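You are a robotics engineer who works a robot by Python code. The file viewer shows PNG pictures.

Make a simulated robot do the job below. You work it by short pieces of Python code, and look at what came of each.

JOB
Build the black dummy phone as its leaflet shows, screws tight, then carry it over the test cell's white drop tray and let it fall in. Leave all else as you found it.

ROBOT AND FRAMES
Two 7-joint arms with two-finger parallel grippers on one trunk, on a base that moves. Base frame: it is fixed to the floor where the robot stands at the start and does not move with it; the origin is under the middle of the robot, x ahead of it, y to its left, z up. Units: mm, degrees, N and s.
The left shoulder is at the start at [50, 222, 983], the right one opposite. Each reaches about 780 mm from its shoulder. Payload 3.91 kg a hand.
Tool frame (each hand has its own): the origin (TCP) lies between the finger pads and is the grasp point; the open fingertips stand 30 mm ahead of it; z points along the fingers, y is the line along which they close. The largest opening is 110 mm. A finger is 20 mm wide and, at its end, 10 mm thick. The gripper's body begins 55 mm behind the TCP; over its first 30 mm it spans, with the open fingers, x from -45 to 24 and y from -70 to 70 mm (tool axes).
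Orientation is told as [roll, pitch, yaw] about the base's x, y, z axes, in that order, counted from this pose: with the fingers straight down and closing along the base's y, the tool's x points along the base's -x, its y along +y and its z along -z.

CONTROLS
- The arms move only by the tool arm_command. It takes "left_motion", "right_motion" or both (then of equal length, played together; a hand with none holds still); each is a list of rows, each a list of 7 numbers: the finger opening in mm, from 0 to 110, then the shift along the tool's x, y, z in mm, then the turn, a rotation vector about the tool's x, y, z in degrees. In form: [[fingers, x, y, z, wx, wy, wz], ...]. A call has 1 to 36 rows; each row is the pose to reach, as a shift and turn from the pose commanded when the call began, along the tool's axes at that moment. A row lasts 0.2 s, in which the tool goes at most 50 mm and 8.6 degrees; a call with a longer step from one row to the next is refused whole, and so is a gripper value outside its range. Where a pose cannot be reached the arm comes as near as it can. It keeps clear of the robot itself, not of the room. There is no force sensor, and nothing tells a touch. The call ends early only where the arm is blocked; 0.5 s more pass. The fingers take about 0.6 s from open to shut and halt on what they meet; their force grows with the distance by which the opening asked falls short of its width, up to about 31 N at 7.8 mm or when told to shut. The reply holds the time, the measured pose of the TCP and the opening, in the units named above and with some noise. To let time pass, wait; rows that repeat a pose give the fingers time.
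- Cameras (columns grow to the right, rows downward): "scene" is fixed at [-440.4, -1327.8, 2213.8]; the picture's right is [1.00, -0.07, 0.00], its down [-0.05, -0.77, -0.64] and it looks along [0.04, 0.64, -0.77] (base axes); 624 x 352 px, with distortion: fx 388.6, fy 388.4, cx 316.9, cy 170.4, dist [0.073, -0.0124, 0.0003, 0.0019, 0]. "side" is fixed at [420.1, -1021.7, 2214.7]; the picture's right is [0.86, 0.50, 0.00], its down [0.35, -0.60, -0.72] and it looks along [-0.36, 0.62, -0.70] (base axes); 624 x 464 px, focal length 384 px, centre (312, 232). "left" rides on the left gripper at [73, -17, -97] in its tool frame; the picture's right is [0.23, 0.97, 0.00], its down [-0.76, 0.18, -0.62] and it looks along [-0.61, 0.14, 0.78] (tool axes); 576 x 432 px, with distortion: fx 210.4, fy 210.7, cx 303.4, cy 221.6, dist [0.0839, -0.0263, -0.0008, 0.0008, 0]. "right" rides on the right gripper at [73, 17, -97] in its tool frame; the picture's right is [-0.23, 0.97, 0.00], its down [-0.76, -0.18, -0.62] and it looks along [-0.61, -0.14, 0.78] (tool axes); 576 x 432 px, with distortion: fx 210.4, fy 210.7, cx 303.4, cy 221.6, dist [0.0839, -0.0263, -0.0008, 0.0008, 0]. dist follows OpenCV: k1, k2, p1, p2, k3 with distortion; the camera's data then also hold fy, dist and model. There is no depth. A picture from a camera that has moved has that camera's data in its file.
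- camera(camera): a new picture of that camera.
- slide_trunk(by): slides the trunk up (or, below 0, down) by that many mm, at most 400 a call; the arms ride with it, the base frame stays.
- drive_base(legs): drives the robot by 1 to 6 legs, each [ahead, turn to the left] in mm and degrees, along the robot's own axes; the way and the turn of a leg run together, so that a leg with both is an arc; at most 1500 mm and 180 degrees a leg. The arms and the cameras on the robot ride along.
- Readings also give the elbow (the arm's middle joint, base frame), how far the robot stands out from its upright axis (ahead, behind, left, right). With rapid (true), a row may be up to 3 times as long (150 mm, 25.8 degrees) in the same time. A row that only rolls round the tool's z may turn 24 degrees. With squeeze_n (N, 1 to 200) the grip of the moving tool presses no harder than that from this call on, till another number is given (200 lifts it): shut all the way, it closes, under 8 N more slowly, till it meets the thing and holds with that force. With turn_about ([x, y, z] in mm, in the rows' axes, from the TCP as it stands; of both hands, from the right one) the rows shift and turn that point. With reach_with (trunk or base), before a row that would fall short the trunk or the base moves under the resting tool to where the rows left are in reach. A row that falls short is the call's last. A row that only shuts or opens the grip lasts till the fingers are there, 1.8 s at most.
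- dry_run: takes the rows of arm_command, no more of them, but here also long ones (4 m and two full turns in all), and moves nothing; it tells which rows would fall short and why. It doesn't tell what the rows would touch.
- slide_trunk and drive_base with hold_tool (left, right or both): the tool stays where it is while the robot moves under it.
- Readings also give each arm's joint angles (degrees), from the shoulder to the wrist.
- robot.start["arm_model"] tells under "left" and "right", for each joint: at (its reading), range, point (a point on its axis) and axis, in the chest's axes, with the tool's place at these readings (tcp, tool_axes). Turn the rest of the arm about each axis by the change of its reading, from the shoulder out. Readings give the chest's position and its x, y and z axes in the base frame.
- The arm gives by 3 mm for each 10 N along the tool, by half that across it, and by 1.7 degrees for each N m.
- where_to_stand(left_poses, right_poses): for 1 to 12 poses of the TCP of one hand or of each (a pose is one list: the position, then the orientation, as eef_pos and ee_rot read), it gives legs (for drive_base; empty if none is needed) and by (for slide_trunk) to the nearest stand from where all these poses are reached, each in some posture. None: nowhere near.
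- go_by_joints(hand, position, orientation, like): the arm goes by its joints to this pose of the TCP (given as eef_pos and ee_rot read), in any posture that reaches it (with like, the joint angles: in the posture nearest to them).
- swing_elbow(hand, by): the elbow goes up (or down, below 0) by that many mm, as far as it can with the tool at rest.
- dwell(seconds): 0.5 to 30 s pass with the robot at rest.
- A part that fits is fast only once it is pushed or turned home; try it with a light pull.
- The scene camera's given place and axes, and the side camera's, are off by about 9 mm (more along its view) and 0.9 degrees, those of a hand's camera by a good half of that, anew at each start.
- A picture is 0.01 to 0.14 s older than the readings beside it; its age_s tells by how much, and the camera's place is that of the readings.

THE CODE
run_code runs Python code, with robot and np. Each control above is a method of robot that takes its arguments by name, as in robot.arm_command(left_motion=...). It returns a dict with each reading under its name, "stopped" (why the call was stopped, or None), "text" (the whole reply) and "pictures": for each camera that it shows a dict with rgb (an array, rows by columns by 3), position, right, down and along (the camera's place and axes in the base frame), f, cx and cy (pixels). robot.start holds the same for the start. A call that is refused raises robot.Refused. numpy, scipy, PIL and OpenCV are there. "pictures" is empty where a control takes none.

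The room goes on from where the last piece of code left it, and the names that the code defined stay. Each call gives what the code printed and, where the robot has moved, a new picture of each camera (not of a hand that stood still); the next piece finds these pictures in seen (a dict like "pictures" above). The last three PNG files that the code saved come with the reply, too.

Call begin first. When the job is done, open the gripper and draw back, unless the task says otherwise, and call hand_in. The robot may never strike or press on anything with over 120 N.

Request:
begin()

```text
The code runs in /workdir/runs/start0.
clock: 0.0
left_eef_pos: [395.7, 323.0, 1105.8]
left_ee_rot: [0.0, 0.0, 0.0]
left_opening: 109.8
left_joint angles: [-17.0, 139.8, 37.2, 79.3, 136.0, -105.8, 20.4]
left_elbow: [135.5, 407.3, 1204.8]
right_eef_pos: [402.8, -0.6, 1044.8]
right_ee_rot: [0.0, 0.0, 0.0]
right_opening: 110.2
right_joint angles: [113.4, 8.2, -71.9, 75.6, -70.9, 115.2, -104.5]
right_elbow: [319.9, -246.0, 1106.8]
trunk travel left (down, up): [-225.0, 257.0]
robot x, y, heading: [-3.7, -1.3, -0.0]
stands out: [448.0, 293.0, 477.0, 313.0]
chest position: [-0.2, -0.6, 982.4]
chest axes: [[1.0, 0.0, 0.0], [0.0, 1.0, 0.0], [0.0, 0.0, 1.0]]
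at 0 s; pictures: scene, right, left, side
```

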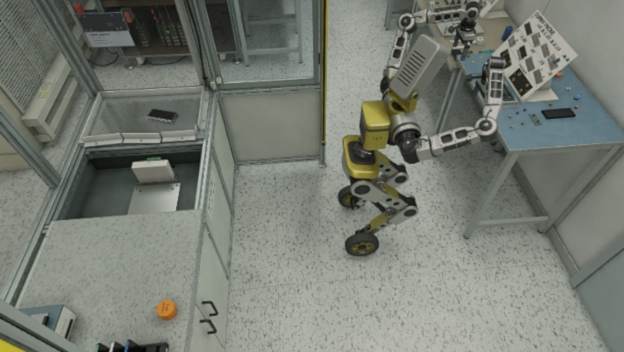

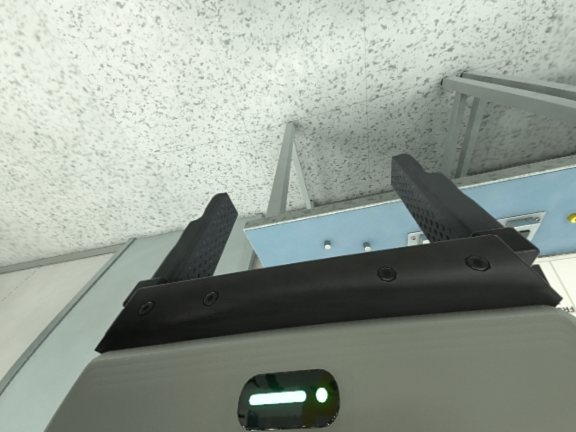

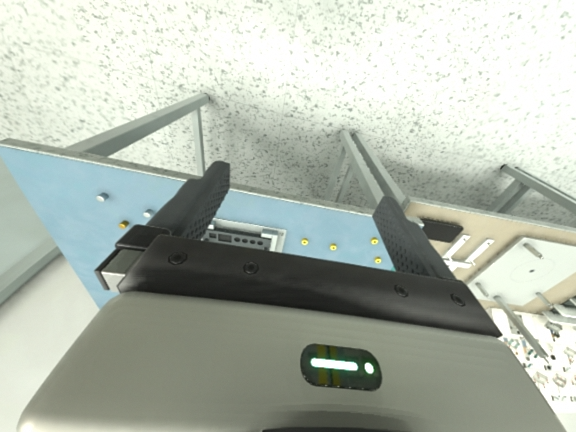

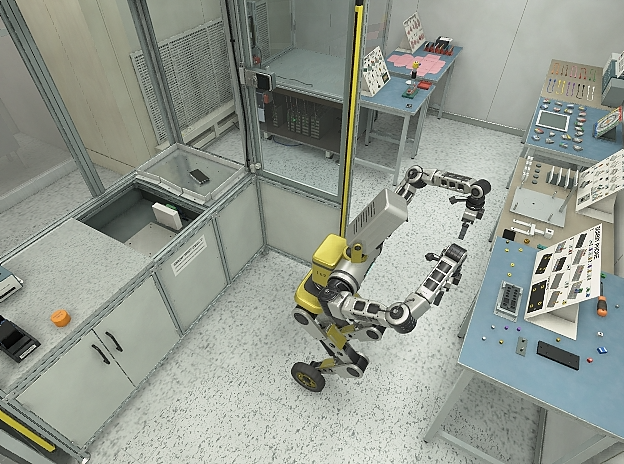

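```python
import numpy as np, cv2, json
from PIL import Image
s=robot.start
print(s.keys())
for k,v in s.items():
    if k not in('pictures',): print(k, str(v)[:3000])
for c,p in s['pictures'].items():
    print(c,{k:(v if k!='rgb' else v.shape) for k,v in p.items()})
def crop(img,x0,y0,x1,y1,sc,name):
    im=Image.fromarray(img[y0:y1,x0:x1]).resize((int((x1-x0)*sc),int((y1-y0)*sc)),Image.BICUBIC); im.save(name)
crop(s['pictures']['side']['rgb'],440,190,624,440,5,'a.png')
crop(s['pictures']['scene']['rgb'],430,0,624,170,5,'b.png')
crop(s['pictures']['scene']['rgb'],40,70,240,240,5,'c.png')
```

```text
dict_keys(['stopped', 'text', 'clock', 'left_eef_pos', 'left_ee_rot', 'left_opening', 'left_joint angles', 'left_elbow', 'right_eef_pos', 'right_ee_rot', 'right_opening', 'right_joint angles', 'right_elbow', 'trunk travel left (down, up)', 'robot x, y, heading', 'stands out', 'chest position', 'chest axes', 'pictures', 'arm_model'])
stopped None
text clock: 0.0
left_eef_pos: [395.7, 323.0, 1105.8]
left_ee_rot: [0.0, 0.0, 0.0]
left_opening: 109.8
left_joint angles: [-17.0, 139.8, 37.2, 79.3, 136.0, -105.8, 20.4]
left_elbow: [135.5, 407.3, 1204.8]
right_eef_pos: [402.8, -0.6, 1044.8]
right_ee_rot: [0.0, 0.0, 0.0]
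right_opening: 110.2
right_joint angles: [113.4, 8.2, -71.9, 75.6, -70.9, 115.2, -104.5]
right_elbow: [319.9, -246.0, 1106.8]
trunk travel left (down, up): [-225.0, 257.0]
robot x, y, heading: [-3.7, -1.3, -0.0]
stands out: [448.0, 293.0, 477.0, 313.0]
chest position: [-0.2, -0.6, 982.4]
chest axes: [[1.0, 0.0, 0.0], [0.0, 1.0, 0.0], [0.0, 0.0, 1.0]]
clock 0.0
left_eef_pos [395.7, 323.0, 1105.8]
left_ee_rot [0.0, 0.0, 0.0]
left_opening 109.8
left_joint angles [-17.0, 139.8, 37.2, 79.3, 136.0, -105.8, 20.4]
left_elbow [135.5, 407.3, 1204.8]
right_eef_pos [402.8, -0.6, 1044.8]
right_ee_rot [0.0, 0.0, 0.0]
right_opening 110.2
right_joint angles [113.4, 8.2, -71.9, 75.6, -70.9, 115.2, -104.5]
right_elbow [319.9, -246.0, 1106.8]
trunk travel left (down, up) [-225.0, 257.0]
robot x, y, heading [-3.7, -1.3, -0.0]
stands out [448.0, 293.0, 477.0, 313.0]
chest position [-0.2, -0.6, 982.4]
chest axes [[1.0, 0.0, 0.0], [0.0, 1.0, 0.0], [0.0, 0.0, 1.0]]
arm_model {'left': {'at': [-17.04, 139.84, 37.24, 79.32, 136.0, -105.81, 20.41], 'range': [[-66.0, 170.0], [-23.0, 147.0], [-147.0, 147.0], [2.0, 144.0], [-164.0, 164.0], [-115.0, 115.0], [-172.0, 172.0]], 'point': [[50.0, 157.8, 0.0], [50.0, 222.2, 0.0], [70.0, 279.8, 65.2], [134.2, 404.9, 220.3], [218.4, 388.4, 259.2], [395.1, 322.8, 312.7], [395.1, 322.8, 257.7]], 'axis': [[0.0, -1.0, 0.0], [0.9561, 0.0, -0.2931], [-0.224, -0.6449, -0.7307], [0.4282, 0.6084, -0.6682], [-0.9019, 0.335, -0.2728], [-0.3482, -0.9374, -0.0001], [-0.0005, 0.0, 1.0]], 'slides': [False, False, False, False, False, False, False], 'tcp': [395.1, 322.8, 122.7], 'tool_axes': [[-1.0, -0.0006, -0.0005], [-0.0006, 1.0, 0.0], [0.0005, 0.0, -1.0]]}, 'right': {'at': [113.37, 8.16, -71.94, 75.59, -70.9, 115.16, -104.53], 'range': [[-66.0, 170.0], [-23.0, 147.0], [-147.0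, 147.0], [2.0, 144.0], [-164.0, 164.0], [-115.0, 115.0], [-172.0, 172.0]], 'point': [[50.0, -157.8, 0.0], [50.0, -222.2, 0.0], [131.1, -234.9, 35.1], [320.4, -245.7, 123.6], [359.0, -172.4, 168.7], [403.4, -0.8, 252.0], [403.4, -0.8, 197.0]], 'axis': [[0.0, -1.0, 0.0], [0.3967, 0.0, -0.918], [0.9087, -0.142, 0.3927], [-0.4175, -0.3069, 0.8553], [0.2271, 0.8761, 0.4253], [-0.968, 0.2509, 0.0001], [0.0, 0.0001, -1.0]], 'slides': [False, False, False, False, False, False, False], 'tcp': [403.4, -0.8, 62.0], 'tool_axes': [[-1.0, 0.0, 0.0], [0.0, 1.0, 0.0001], [0.0, 0.0001, -1.0]]}}
scene {'position': array([ -440.4, -1327.8,  2213.8]), 'right': array([ 0.9976, -0.0699,  0.    ]), 'down': array([-0.0536, -0.7653, -0.6414]), 'along': array([ 0.0448,  0.6398, -0.7672]), 'f': 388.6, 'cx': 316.9, 'cy': 170.4, 'fy': 388.4, 'dist': array([ 0.073 , -0.0124,  0.0003,  0.0019,  0.    ]), 'model': 'radial', 'age_s': 0.037, 'rgb': (352, 624, 3)}
right {'position': array([ 329.2,   16.7, 1143.1]), 'right': array([2.262e-01, 9.741e-01, 4.000e-04]), 'down': array([ 0.7622, -0.1772,  0.6225]), 'along': array([ 0.6064, -0.1406, -0.7826]), 'f': 210.4, 'cx': 303.4, 'cy': 221.6, 'fy': 210.7, 'dist': array([ 0.0839, -0.0263, -0.0008,  0.0008,  0.    ]), 'model': 'radial', 'age_s': 0.046, 'rgb': (432, 576, 3)}
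left {'position': array([ 321.1,  307.2, 1203.3]), 'right': array([-0.2277,  0.9737, -0.001 ]), 'down': array([0.7604, 0.1785, 0.6243]), 'along': array([ 0.6082,  0.1415, -0.7811]), 'f': 210.4, 'cx': 303.4, 'cy': 221.6, 'fy': 210.7, 'dist': array([ 0.0839, -0.0263, -0.0008,  0.0008,  0.    ]), 'model': 'radial', 'age_s': 0.039, 'rgb': (432, 576, 3)}
side {'position': array([  420.1, -1021.7,  2214.7]), 'right': array([0.8635, 0.5044, 0.    ]), 'down': array([ 0.3521, -0.6028, -0.716 ]), 'along': array([-0.3611,  0.6182, -0.6981]), 'f': 383.6, 'cx': 312.0, 'cy': 232.0, 'age_s': 0.015, 'rgb': (464, 624, 3)}
at 0 s; pictures: a.png, b.png, c.png
```

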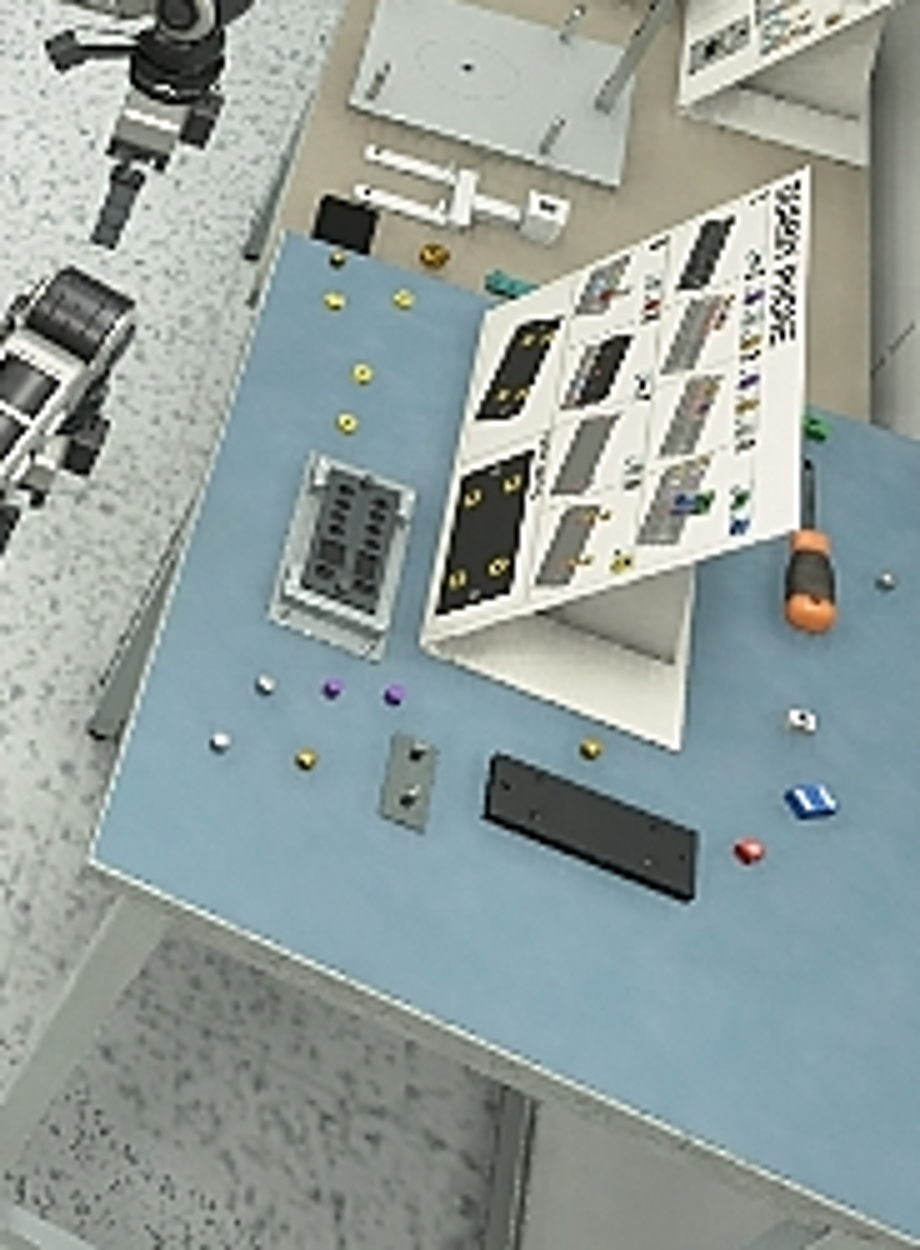

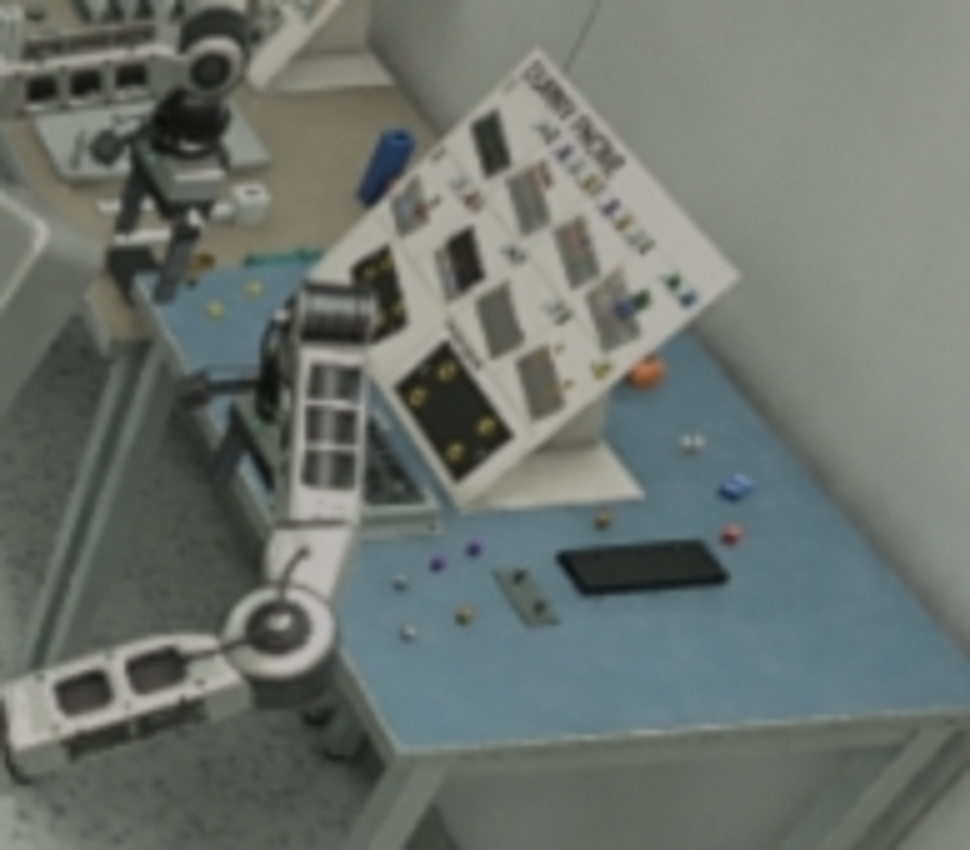

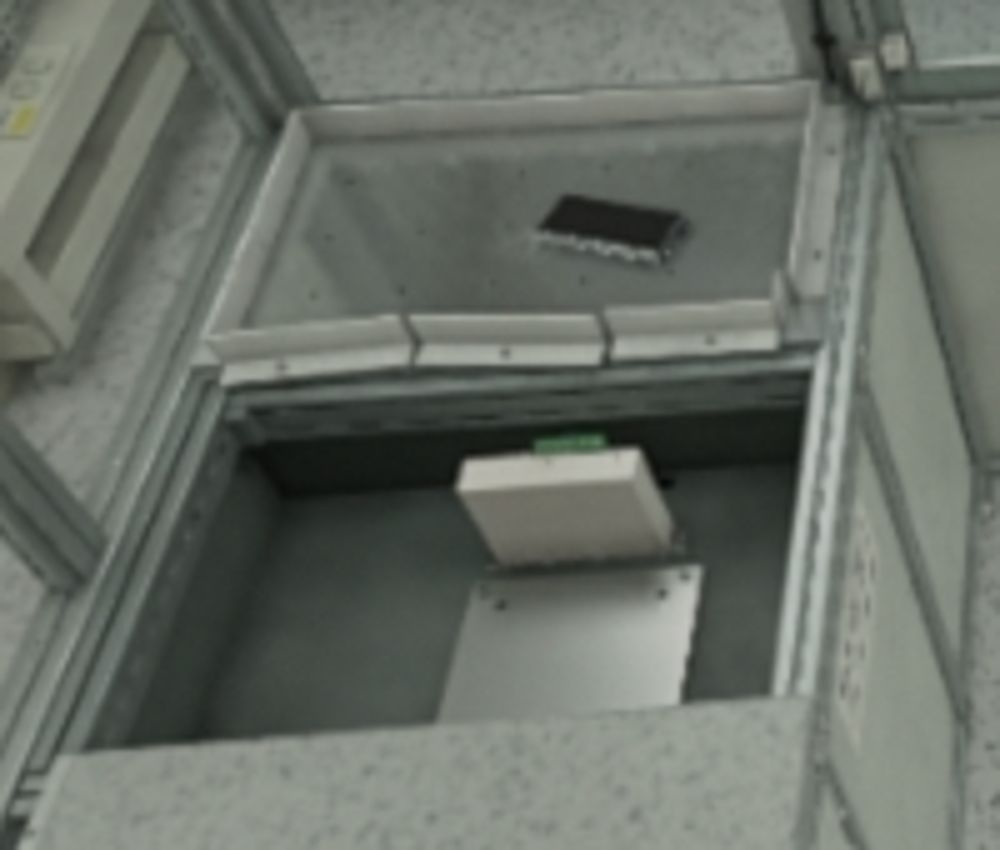

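```python
from scipy.spatial.transform import Rotation as Rot
np.set_printoptions(precision=1,suppress=True,linewidth=150)
def Kd(p):
    K=np.array([[p['f'],0,p['cx']],[0,p.get('fy',p['f']),p['cy']],[0,0,1.]]); d=np.array(p.get('dist',np.zeros(5)),float); return K,d
def Rcam(p): return np.array([p['right'],p['down'],p['along']],float).T
def ray(p,u,v):
    K,d=Kd(p)
    x=cv2.undistortPointsIter(np.array([[[u,v]]],float),K,d,None,None,(3,50,1e-9))[0,0]
    r=Rcam(p)@np.array([x[0],x[1],1.]); return np.array(p['position'],float),r/np.linalg.norm(r)
def onz(p,u,v,z):
    o,r=ray(p,u,v); return o+r*(z-o[2])/r[2]
def proj(p,X):
    K,d=Kd(p); X=np.atleast_2d(np.array(X,float)); Xc=(X-p['position'])@Rcam(p)
    return cv2.projectPoints(Xc,np.zeros(3),np.zeros(3),K,d)[0][:,0]
def tri(obs):
    A=np.zeros((3,3));b=np.zeros(3);rs=[]
    for p,u,v in obs:
        o,r=ray(p,u,v);M=np.eye(3)-np.outer(r,r);A+=M;b+=M@o;rs.append((o,M))
    X=np.linalg.solve(A,b); return X,[round(float(np.linalg.norm(M@(X-o))),1) for o,M in rs]
S0=s['pictures']['side'];C0=s['pictures']['scene']
pts={'corner':((92,860),(400,752)),'red':((748,851),(731,533)),'blue':((810,802),(736,486)),'white':((801,719),(691,441)),'gold1':((591,748),(602,520)),'purp1':((394,694),(474,548)),'purp2':((332,688),(436,564)),'silv1':((265,684),(400,582)),'silv2':((219,741),(408,632)),'gold2':((305,759),(464,614)),
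'leafTR':((800,530),(739,275)),'leafTL':((810,167),(537,47)),'leafBR':((422,645),(462,508)),'standR':((680,748),(643,497)),'cover1':((693,898),(728,579)),'cover2':((486,817),(583,593)),'y1':((334,300),(214,309)),'y2':((403,298),(253,289)),'plate':((410,780),(528,597))}
for k,(a,b) in pts.items():
    print(k,*tri([(S0,440+a[0]/5-.5,190+a[1]/5-.5),(C0,430+b[0]/5-.5,b[1]/5-.5)]))
print('phone in tray',*tri([(S0,199.5,176.5),(C0,162,115)]))
print('white box',*tri([(S0,166,208),(C0,150,164)]))
```

```text
corner [ 543.4 -140.7  857.7] [4.6, 4.6]
red [964.2 110.3 871.7] [8.6, 8.6]
blue [1002.9  179.5  871.8] [8.9, 8.9]
white [995.1 257.8 869.9] [7.8, 7.8]
gold1 [854.9 147.3 867.2] [7.2, 7.2]
purp1 [713.3 117.9 867.9] [5.7, 5.7]
purp2 [669.9 101.1 864.7] [5.6, 5.6]
silv1 [621.9  74.  868.8] [5.3, 5.3]
silv2 [601.4   1.7 870.4] [5.4, 5.4]
gold2 [662.3  19.5 871.8] [6.4, 6.4]
leafTR [ 883.2  195.1 1116.7] [8.0, 8.0]
leafTL [ 875.8  622.2 1116.4] [5.9, 5.9]
leafBR [725.1 177.6 868.6] [6.0, 6.0]
standR [918.1 188.1 859.6] [6.4, 6.4]
cover1 [932.4  49.1 869. ] [7.5, 7.5]
cover2 [792.8  45.7 864.1] [7.7, 7.7]
y1 [590.  548.3 864.5] [4.4, 4.4]
y2 [647.4 585.4 863.2] [3.8, 3.8]
plate [737.4  45.4 865.8] [5.6, 5.6]
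phone in tray [-1155.    296.2   802.7] [4.7, 4.7]
white box [-1187.3    21.1   730.8] [9.4, 9.4]
at 0 s; pictures: none, as the robot has not moved
```

```python
R0=np.diag([-1.,1,-1])
def rpy2R(e): return Rot.from_euler('xyz',e,degrees=True).as_matrix()@R0
def R2rpy(R): return Rot.from_matrix(R@R0.T).as_euler('xyz',degrees=True)
last=s
cmd={}; grip={'left':110,'right':110}
def meas(h,r=None):
    r=r or last; return np.array(r[h+'_eef_pos'],float),rpy2R(r[h+'_ee_rot'])
def sync(h=None):
    for k in ([h] if h else ['left','right']): cmd[k]=meas(k)
sync()
def upd(r):
    global last
    if 'left_eef_pos' in r: last=r
    return r
def st(h=None):
    for k in ([h] if h else ['left','right']):
        print(k,'pos',np.array(last[k+'_eef_pos']),'rot',np.array(last[k+'_ee_rot']),'open',last[k+'_opening'],'cmd',cmd[k][0],'J',np.array(last[k+'_joint angles']),'elb',np.array(last[k+'_elbow']))
def rows_to(h,poses,g):
    p0,Rr=cmd[h]; out=[]
    for i,(p,R) in enumerate(poses):
        gi=g[i] if hasattr(g,'__len__') else g
        out.append([float(gi)]+list(map(float,Rr.T@(p-p0)))+list(map(float,Rot.from_matrix(Rr.T@R).as_rotvec(degrees=True))))
    return out
def interp(a,b,step=40,astep=7.5):
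    rv=Rot.from_matrix(a[1].T@b[1]).as_rotvec(); 
    n=int(max(1,np.ceil(np.linalg.norm(b[0]-a[0])/step-1e-6),np.ceil(np.degrees(np.linalg.norm(rv))/astep-1e-6)))
    return [(a[0]+(b[0]-a[0])*i/n,a[1]@Rot.from_rotvec(rv*i/n).as_matrix()) for i in range(1,n+1)]
def play(h,poses,g=None,**kw):
    if g is None: g=grip[h]
    r=None
    for i in range(0,len(poses),36):
        ch=poses[i:i+36]; gg=g[i:i+36] if hasattr(g,'__len__') else g
        r=upd(robot.arm_command(**{h+'_motion':rows_to(h,ch,gg)},**kw))
        grip[h]=gg[-1] if hasattr(gg,'__len__') else gg
        if r['stopped']:
            print('STOPPED',r['stopped']); print(r['text'][:600]); sync(h); return r
        cmd[h]=ch[-1]
    e=np.linalg.norm(meas(h)[0]-cmd[h][0])
    if e>4: print('big err',h,e,meas(h)[0],cmd[h][0]); print(r['text'][:400])
    return r
def asR(e,h):
    if e is None: return cmd[h][1]
    e=np.array(e,float); return e if e.shape==(3,3) else rpy2R(e)
def move(h,p=None,e=None,g=None,step=40,astep=7.5,**kw):
    p=cmd[h][0] if p is None else np.array(p,float)
    return play(h,interp(cmd[h],(p,asR(e,h)),step,astep),g,**kw)
def rel(h,d,**kw): return move(h,cmd[h][0]+np.array(d,float),**kw)
def dry(h,p,e=None):
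    ps=interp(cmd[h],(np.array(p,float),asR(e,h)),40,7.5)
    if len(ps)>36: ps=[ps[int(round(i))] for i in np.linspace(0,len(ps)-1,36)]
    r=robot.dry_run(**{h+'_motion':rows_to(h,ps,grip[h])}); print(r['text']); return r
def setg(h,g,n=3,**kw): return play(h,[cmd[h]]*n,g,**kw)
def cam(c):
    r=upd(robot.camera(camera=c)); return r['pictures'][c]
def trunk(by):
    r=upd(robot.slide_trunk(by=by)); sync(); return r
def show(p,name,box=None,sc=2,rot=False):
    img=p['rgb'] if isinstance(p,dict) else p
    if box: img=img[box[1]:box[3],box[0]:box[2]]
    if rot: img=img[::-1,::-1]
    Image.fromarray(np.ascontiguousarray(img)).resize((int(img.shape[1]*sc),int(img.shape[0]*sc)),Image.BICUBIC).save(name)
r=trunk(150); print(r['text'])
r=robot.camera(camera='left'); print(r['text'], r.keys())
dry('left',[600,380,1150],[0,-40,0])
```

```text
clock: 2.4
left_eef_pos: [394.9, 322.7, 1254.4]
left_ee_rot: [0.0, 0.0, 0.0]
left_opening: 109.8
left_joint angles: [-17.1, 139.9, 37.5, 79.0, 136.0, -106.1, 20.4]
left_elbow: [137.8, 407.7, 1353.9]
right_eef_pos: [403.9, -0.9, 1194.1]
right_ee_rot: [0.0, 0.0, 0.0]
right_opening: 110.2
right_joint angles: [113.4, 8.0, -71.6, 75.3, -71.0, 115.5, -104.6]
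right_elbow: [317.6, -247.4, 1252.0]
trunk travel left (down, up): [-375.0, 107.0]
robot x, y, heading: [-3.7, -1.3, -0.0]
stands out: [448.0, 293.0, 476.0, 313.0]
chest position: [0.1, 0.5, 1131.4]
chest axes: [[1.0, 0.0, 0.0], [0.0, 1.0, 0.0], [0.0, 0.0, 1.0]]
taken dict_keys(['stopped', 'text', 'taken', 'pictures'])
every row is in reach
at 2 s; pictures: scene, right, left, side
```

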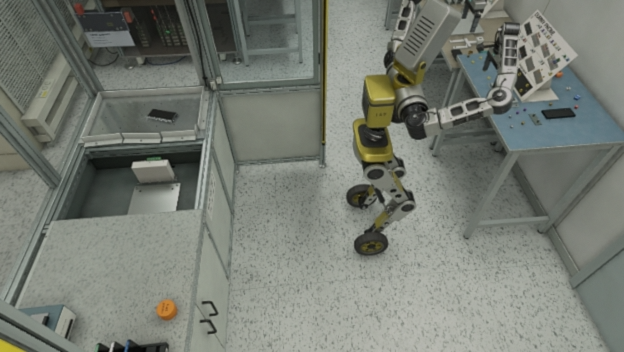

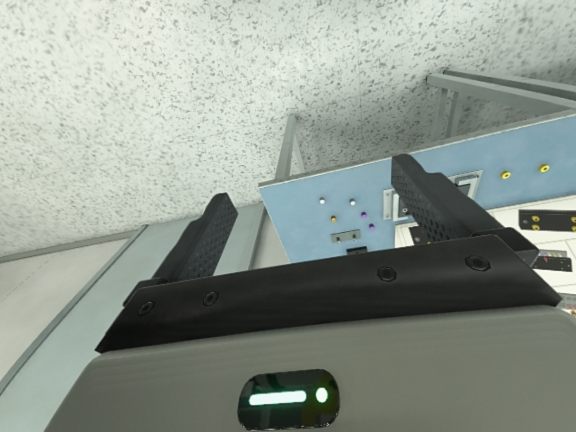

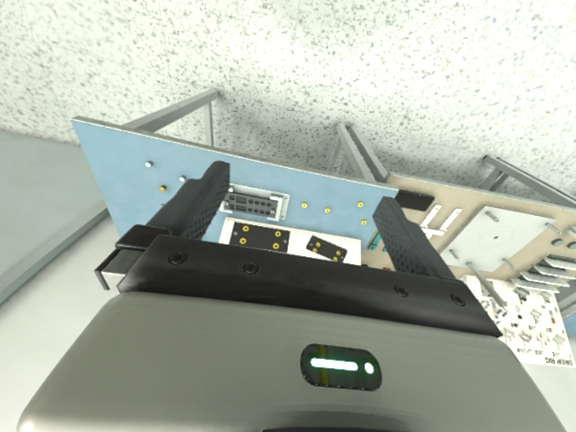

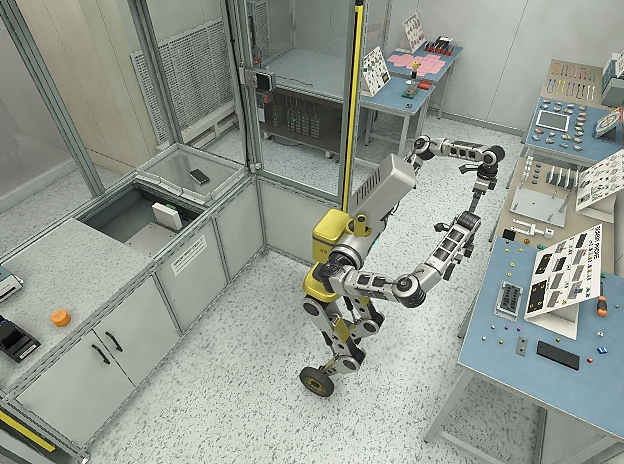

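```python
dry('left',[710,390,1130],[0,-55,-8])
move('left',[710,390,1130],[0,-55,-8]); st()
p=cam('left'); show(p,'a.png',sc=2.5,rot=True)
```

```text
every row is in reach
left pos [ 711.7  393.  1131.5] rot [  0.1 -54.8  -8.1] open 109.8 cmd [ 710.  390. 1130.] J [-64.2 139.5  55.7  47.4 124.7 -36.9 -11.4] elb [ 269.2  401.  1226. ]
right pos [ 404.    -0.8 1194.4] rot [0. 0. 0.] open 110.2 cmd [ 403.9   -0.9 1194.1] J [ 113.2    8.1  -71.7   75.7  -71.1  115.3 -104.4] elb [ 320.2 -247.1 1256.4]
at 5 s; pictures: scene, left, side, a.png
```

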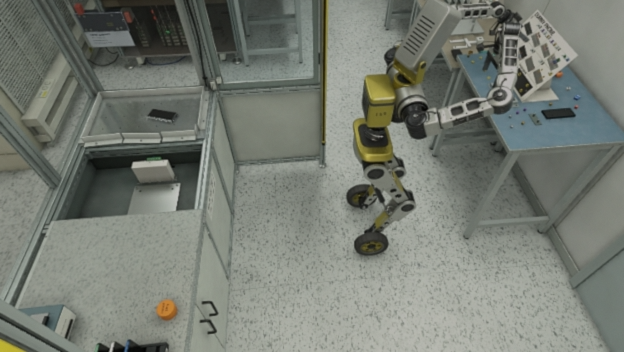

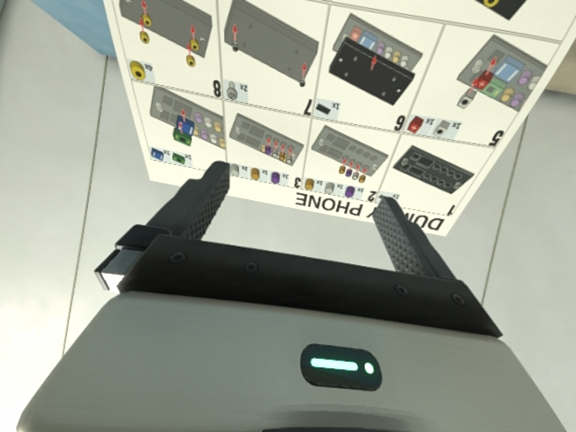

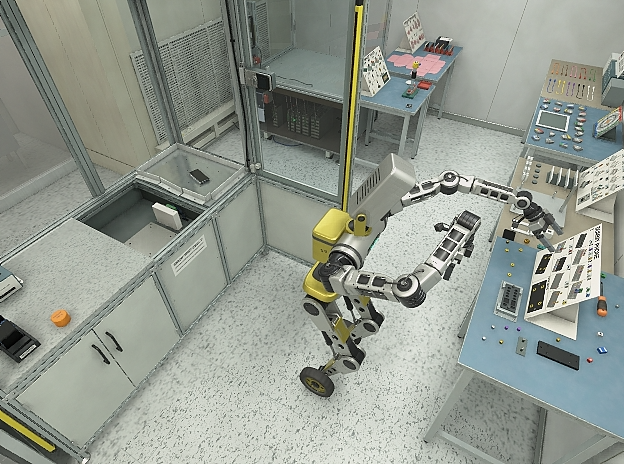

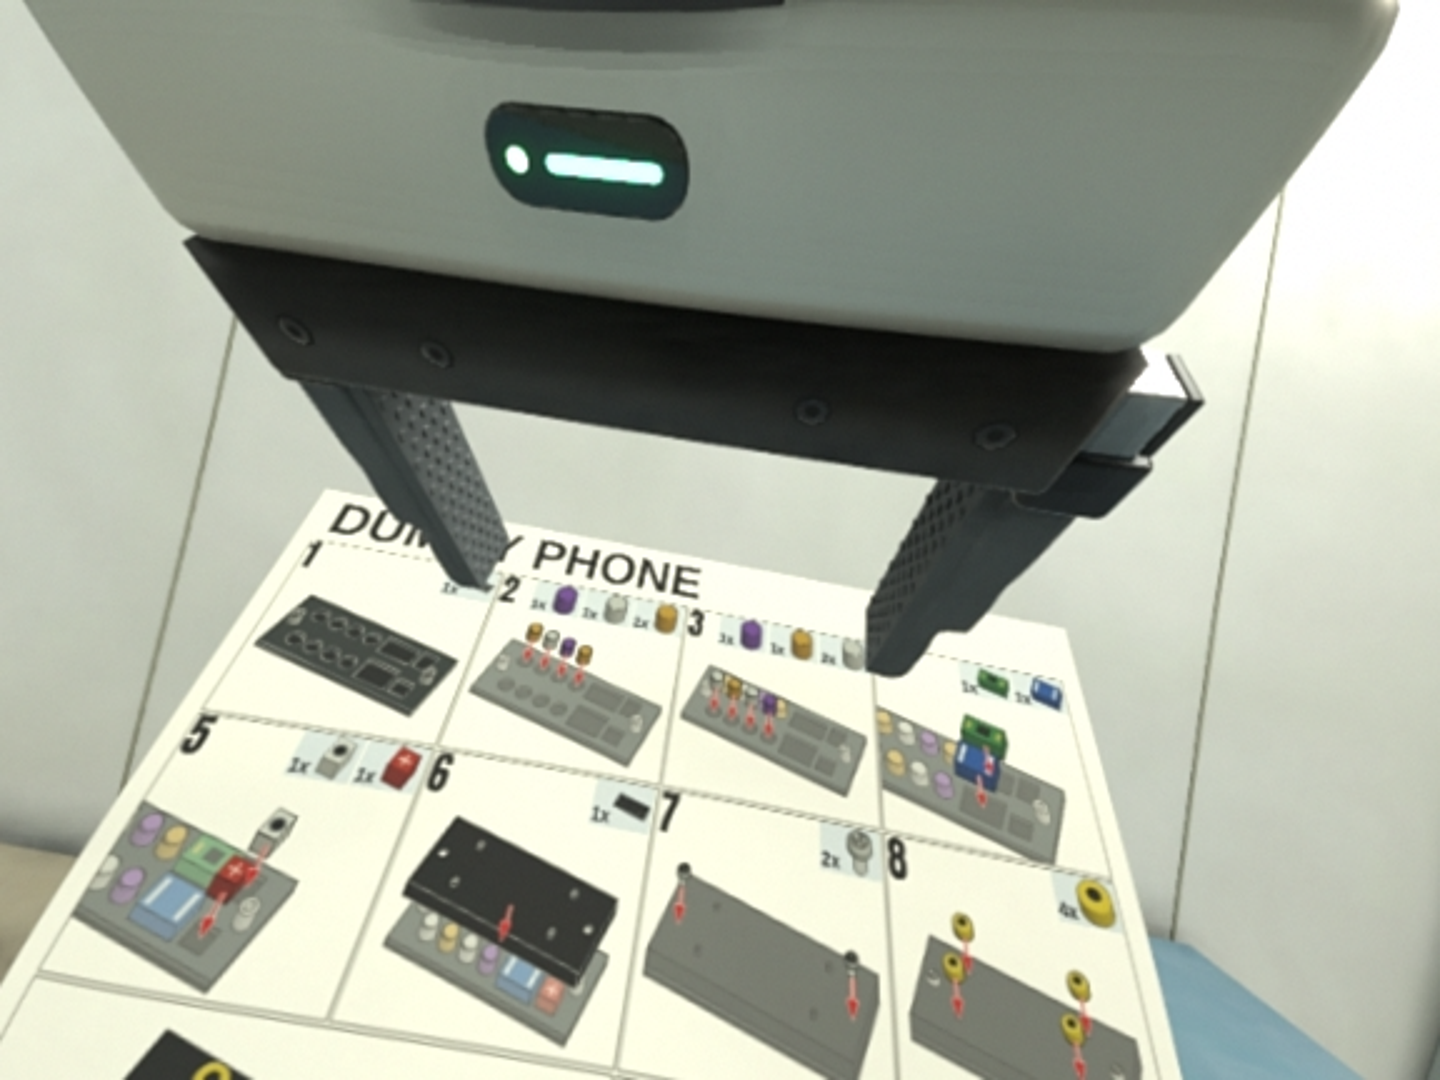

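```python
LV=[p]
for P,E in [([770,470,1130],[0,-45,-8]),([770,300,1130],[0,-45,-8]),([720,300,1040],[0,-42,-8]),([720,470,1040],[0,-42,-8])]:
    r=move('left',P,E); st('left'); LV.append(cam('left'))
def warp(p,O,U,V,w,h,sc):
    uu,vv=np.meshgrid(np.arange(int(w*sc))/sc,np.arange(int(h*sc))/sc)
    X=np.array(O,float)+uu[...,None]*np.array(U,float)+vv[...,None]*np.array(V,float)
    Xc=(X.reshape(-1,3)-p['position'])@Rcam(p)
    K,d=Kd(p); x=Xc[:,0]/Xc[:,2]; y=Xc[:,1]/Xc[:,2]; r2=x*x+y*y; f=1+d[0]*r2+d[1]*r2*r2
    xd=x*f+2*d[2]*x*y+d[3]*(r2+2*x*x); yd=y*f+d[2]*(r2+2*y*y)+2*d[3]*x*y
    u=K[0,0]*xd+K[0,2]; v=K[1,1]*yd+K[1,2]; bad=(Xc[:,2]<=0)|(r2>3.6); u[bad]=-10
    return cv2.remap(p['rgb'],u.reshape(uu.shape).astype('f'),v.reshape(uu.shape).astype('f'),cv2.INTER_CUBIC)
Vd=np.array([-155,0,-250.]);Vd/=np.linalg.norm(Vd)
Image.fromarray(warp(LV[1],[880,640,1120],[0,-1,0],Vd,300,220,5)).save('a.png')
Image.fromarray(warp(LV[2],[880,450,1120],[0,-1,0],Vd,300,220,5)).save('b.png')
Image.fromarray(np.vstack([warp(LV[i],[880,640,1120]+Vd*100,[0,-1,0],Vd,480,220,3) for i in (3,4)])).save('c.png')
```

```text
big err left 76.4583546775629 [ 723.4  409.4 1131.4] [ 770.  470. 1130.]
clock: 5.7
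left_eef_pos: [723.4, 409.4, 1131.4]
left_ee_rot: [-0.3, -52.6, -7.6]
left_opening: 109.8
left_joint angles: [-67.4, 146.2, 51.3, 31.5, 139.6, -43.2, -23.1]
left_elbow: [291.8, 374.9, 1218.5]
left hand out of reach, approached as far as the arm can: row 1 (row 1: joint 1, 2 at its end (1 is at the shoulder); short by 10.0 mm and 1.0 degrees)
right_eef_pos: [403.7, -0.7, 1194.6]
right_ee
left pos [ 723.4  409.4 1131.4] rot [ -0.3 -52.6  -7.6] open 109.8 cmd [ 770.  470. 1130.] J [-67.4 146.2  51.3  31.5 139.6 -43.2 -23.1] elb [ 291.8  374.9 1218.5]
big err left 49.45017694609393 [ 722.   288.4 1132.6] [ 770.  300. 1130.]
clock: 7.0
left_eef_pos: [722.0, 288.4, 1132.6]
left_ee_rot: [-0.2, -52.6, -7.5]
left_opening: 109.8
left_joint angles: [-66.0, 147.0, 63.4, 53.0, 103.8, -40.0, 12.5]
left_elbow: [291.7, 370.1, 1230.1]
left hand out of reach, approached as far as the arm can: row 4 (row 4: joint 1, 2 at its end (1 is at the shoulder); short by 17.0 mm and 0.0 degrees)
right_eef_pos: [403.7, -0.7, 1194.5]
right_ee_
left pos [ 722.   288.4 1132.6] rot [ -0.2 -52.6  -7.5] open 109.8 cmd [ 770.  300. 1130.] J [-66.  147.   63.4  53.  103.8 -40.   12.5] elb [ 291.7  370.1 1230.1]
big err left 38.80012886576536 [ 683.6  286.8 1037.5] [ 720.  300. 1040.]
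clock: 8.1
left_eef_pos: [683.6, 286.8, 1037.5]
left_ee_rot: [-0.3, -49.9, -7.5]
left_opening: 109.8
left_joint angles: [-66.1, 140.1, 52.6, 72.1, 90.5, -29.6, 31.3]
left_elbow: [272.0, 400.1, 1219.2]
right_eef_pos: [403.8, -1.0, 1194.6]
right_ee_rot: [0.0, 0.0, 0.0]
right_opening: 110.2
right_joint angles: [113.2, 8.1, -71.7, 75.6, -71.1, 115.3, -104.4]
right_elbow: [323.5, -244.8, 1252.1]
left j
left pos [ 683.6  286.8 1037.5] rot [ -0.3 -49.9  -7.5] open 109.8 cmd [ 720.  300. 1040.] J [-66.1 140.1  52.6  72.1  90.5 -29.6  31.3] elb [ 272.   400.1 1219.2]
big err left 38.44957737088931 [ 684.4  457.5 1032.6] [ 720.  470. 1040.]
clock: 9.5
left_eef_pos: [684.4, 457.5, 1032.6]
left_ee_rot: [-0.2, -49.9, -7.7]
left_opening: 109.8
left_joint angles: [-66.9, 136.3, 37.6, 46.8, 152.7, -31.4, -32.9]
left_elbow: [260.0, 420.2, 1207.8]
right_eef_pos: [403.9, -0.8, 1194.6]
right_ee_rot: [0.0, 0.0, 0.0]
right_opening: 110.2
right_joint angles: [113.3, 8.1, -71.7, 75.5, -71.1, 115.4, -104.5]
right_elbow: [322.2, -243.8, 1256.2]
left
left pos [ 684.4  457.5 1032.6] rot [ -0.2 -49.9  -7.7] open 109.8 cmd [ 720.  470. 1040.] J [-66.9 136.3  37.6  46.8 152.7 -31.4 -32.9] elb [ 260.   420.2 1207.8]
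at 9 s; pictures: scene, left, side, a.png, b.png, c.png
```

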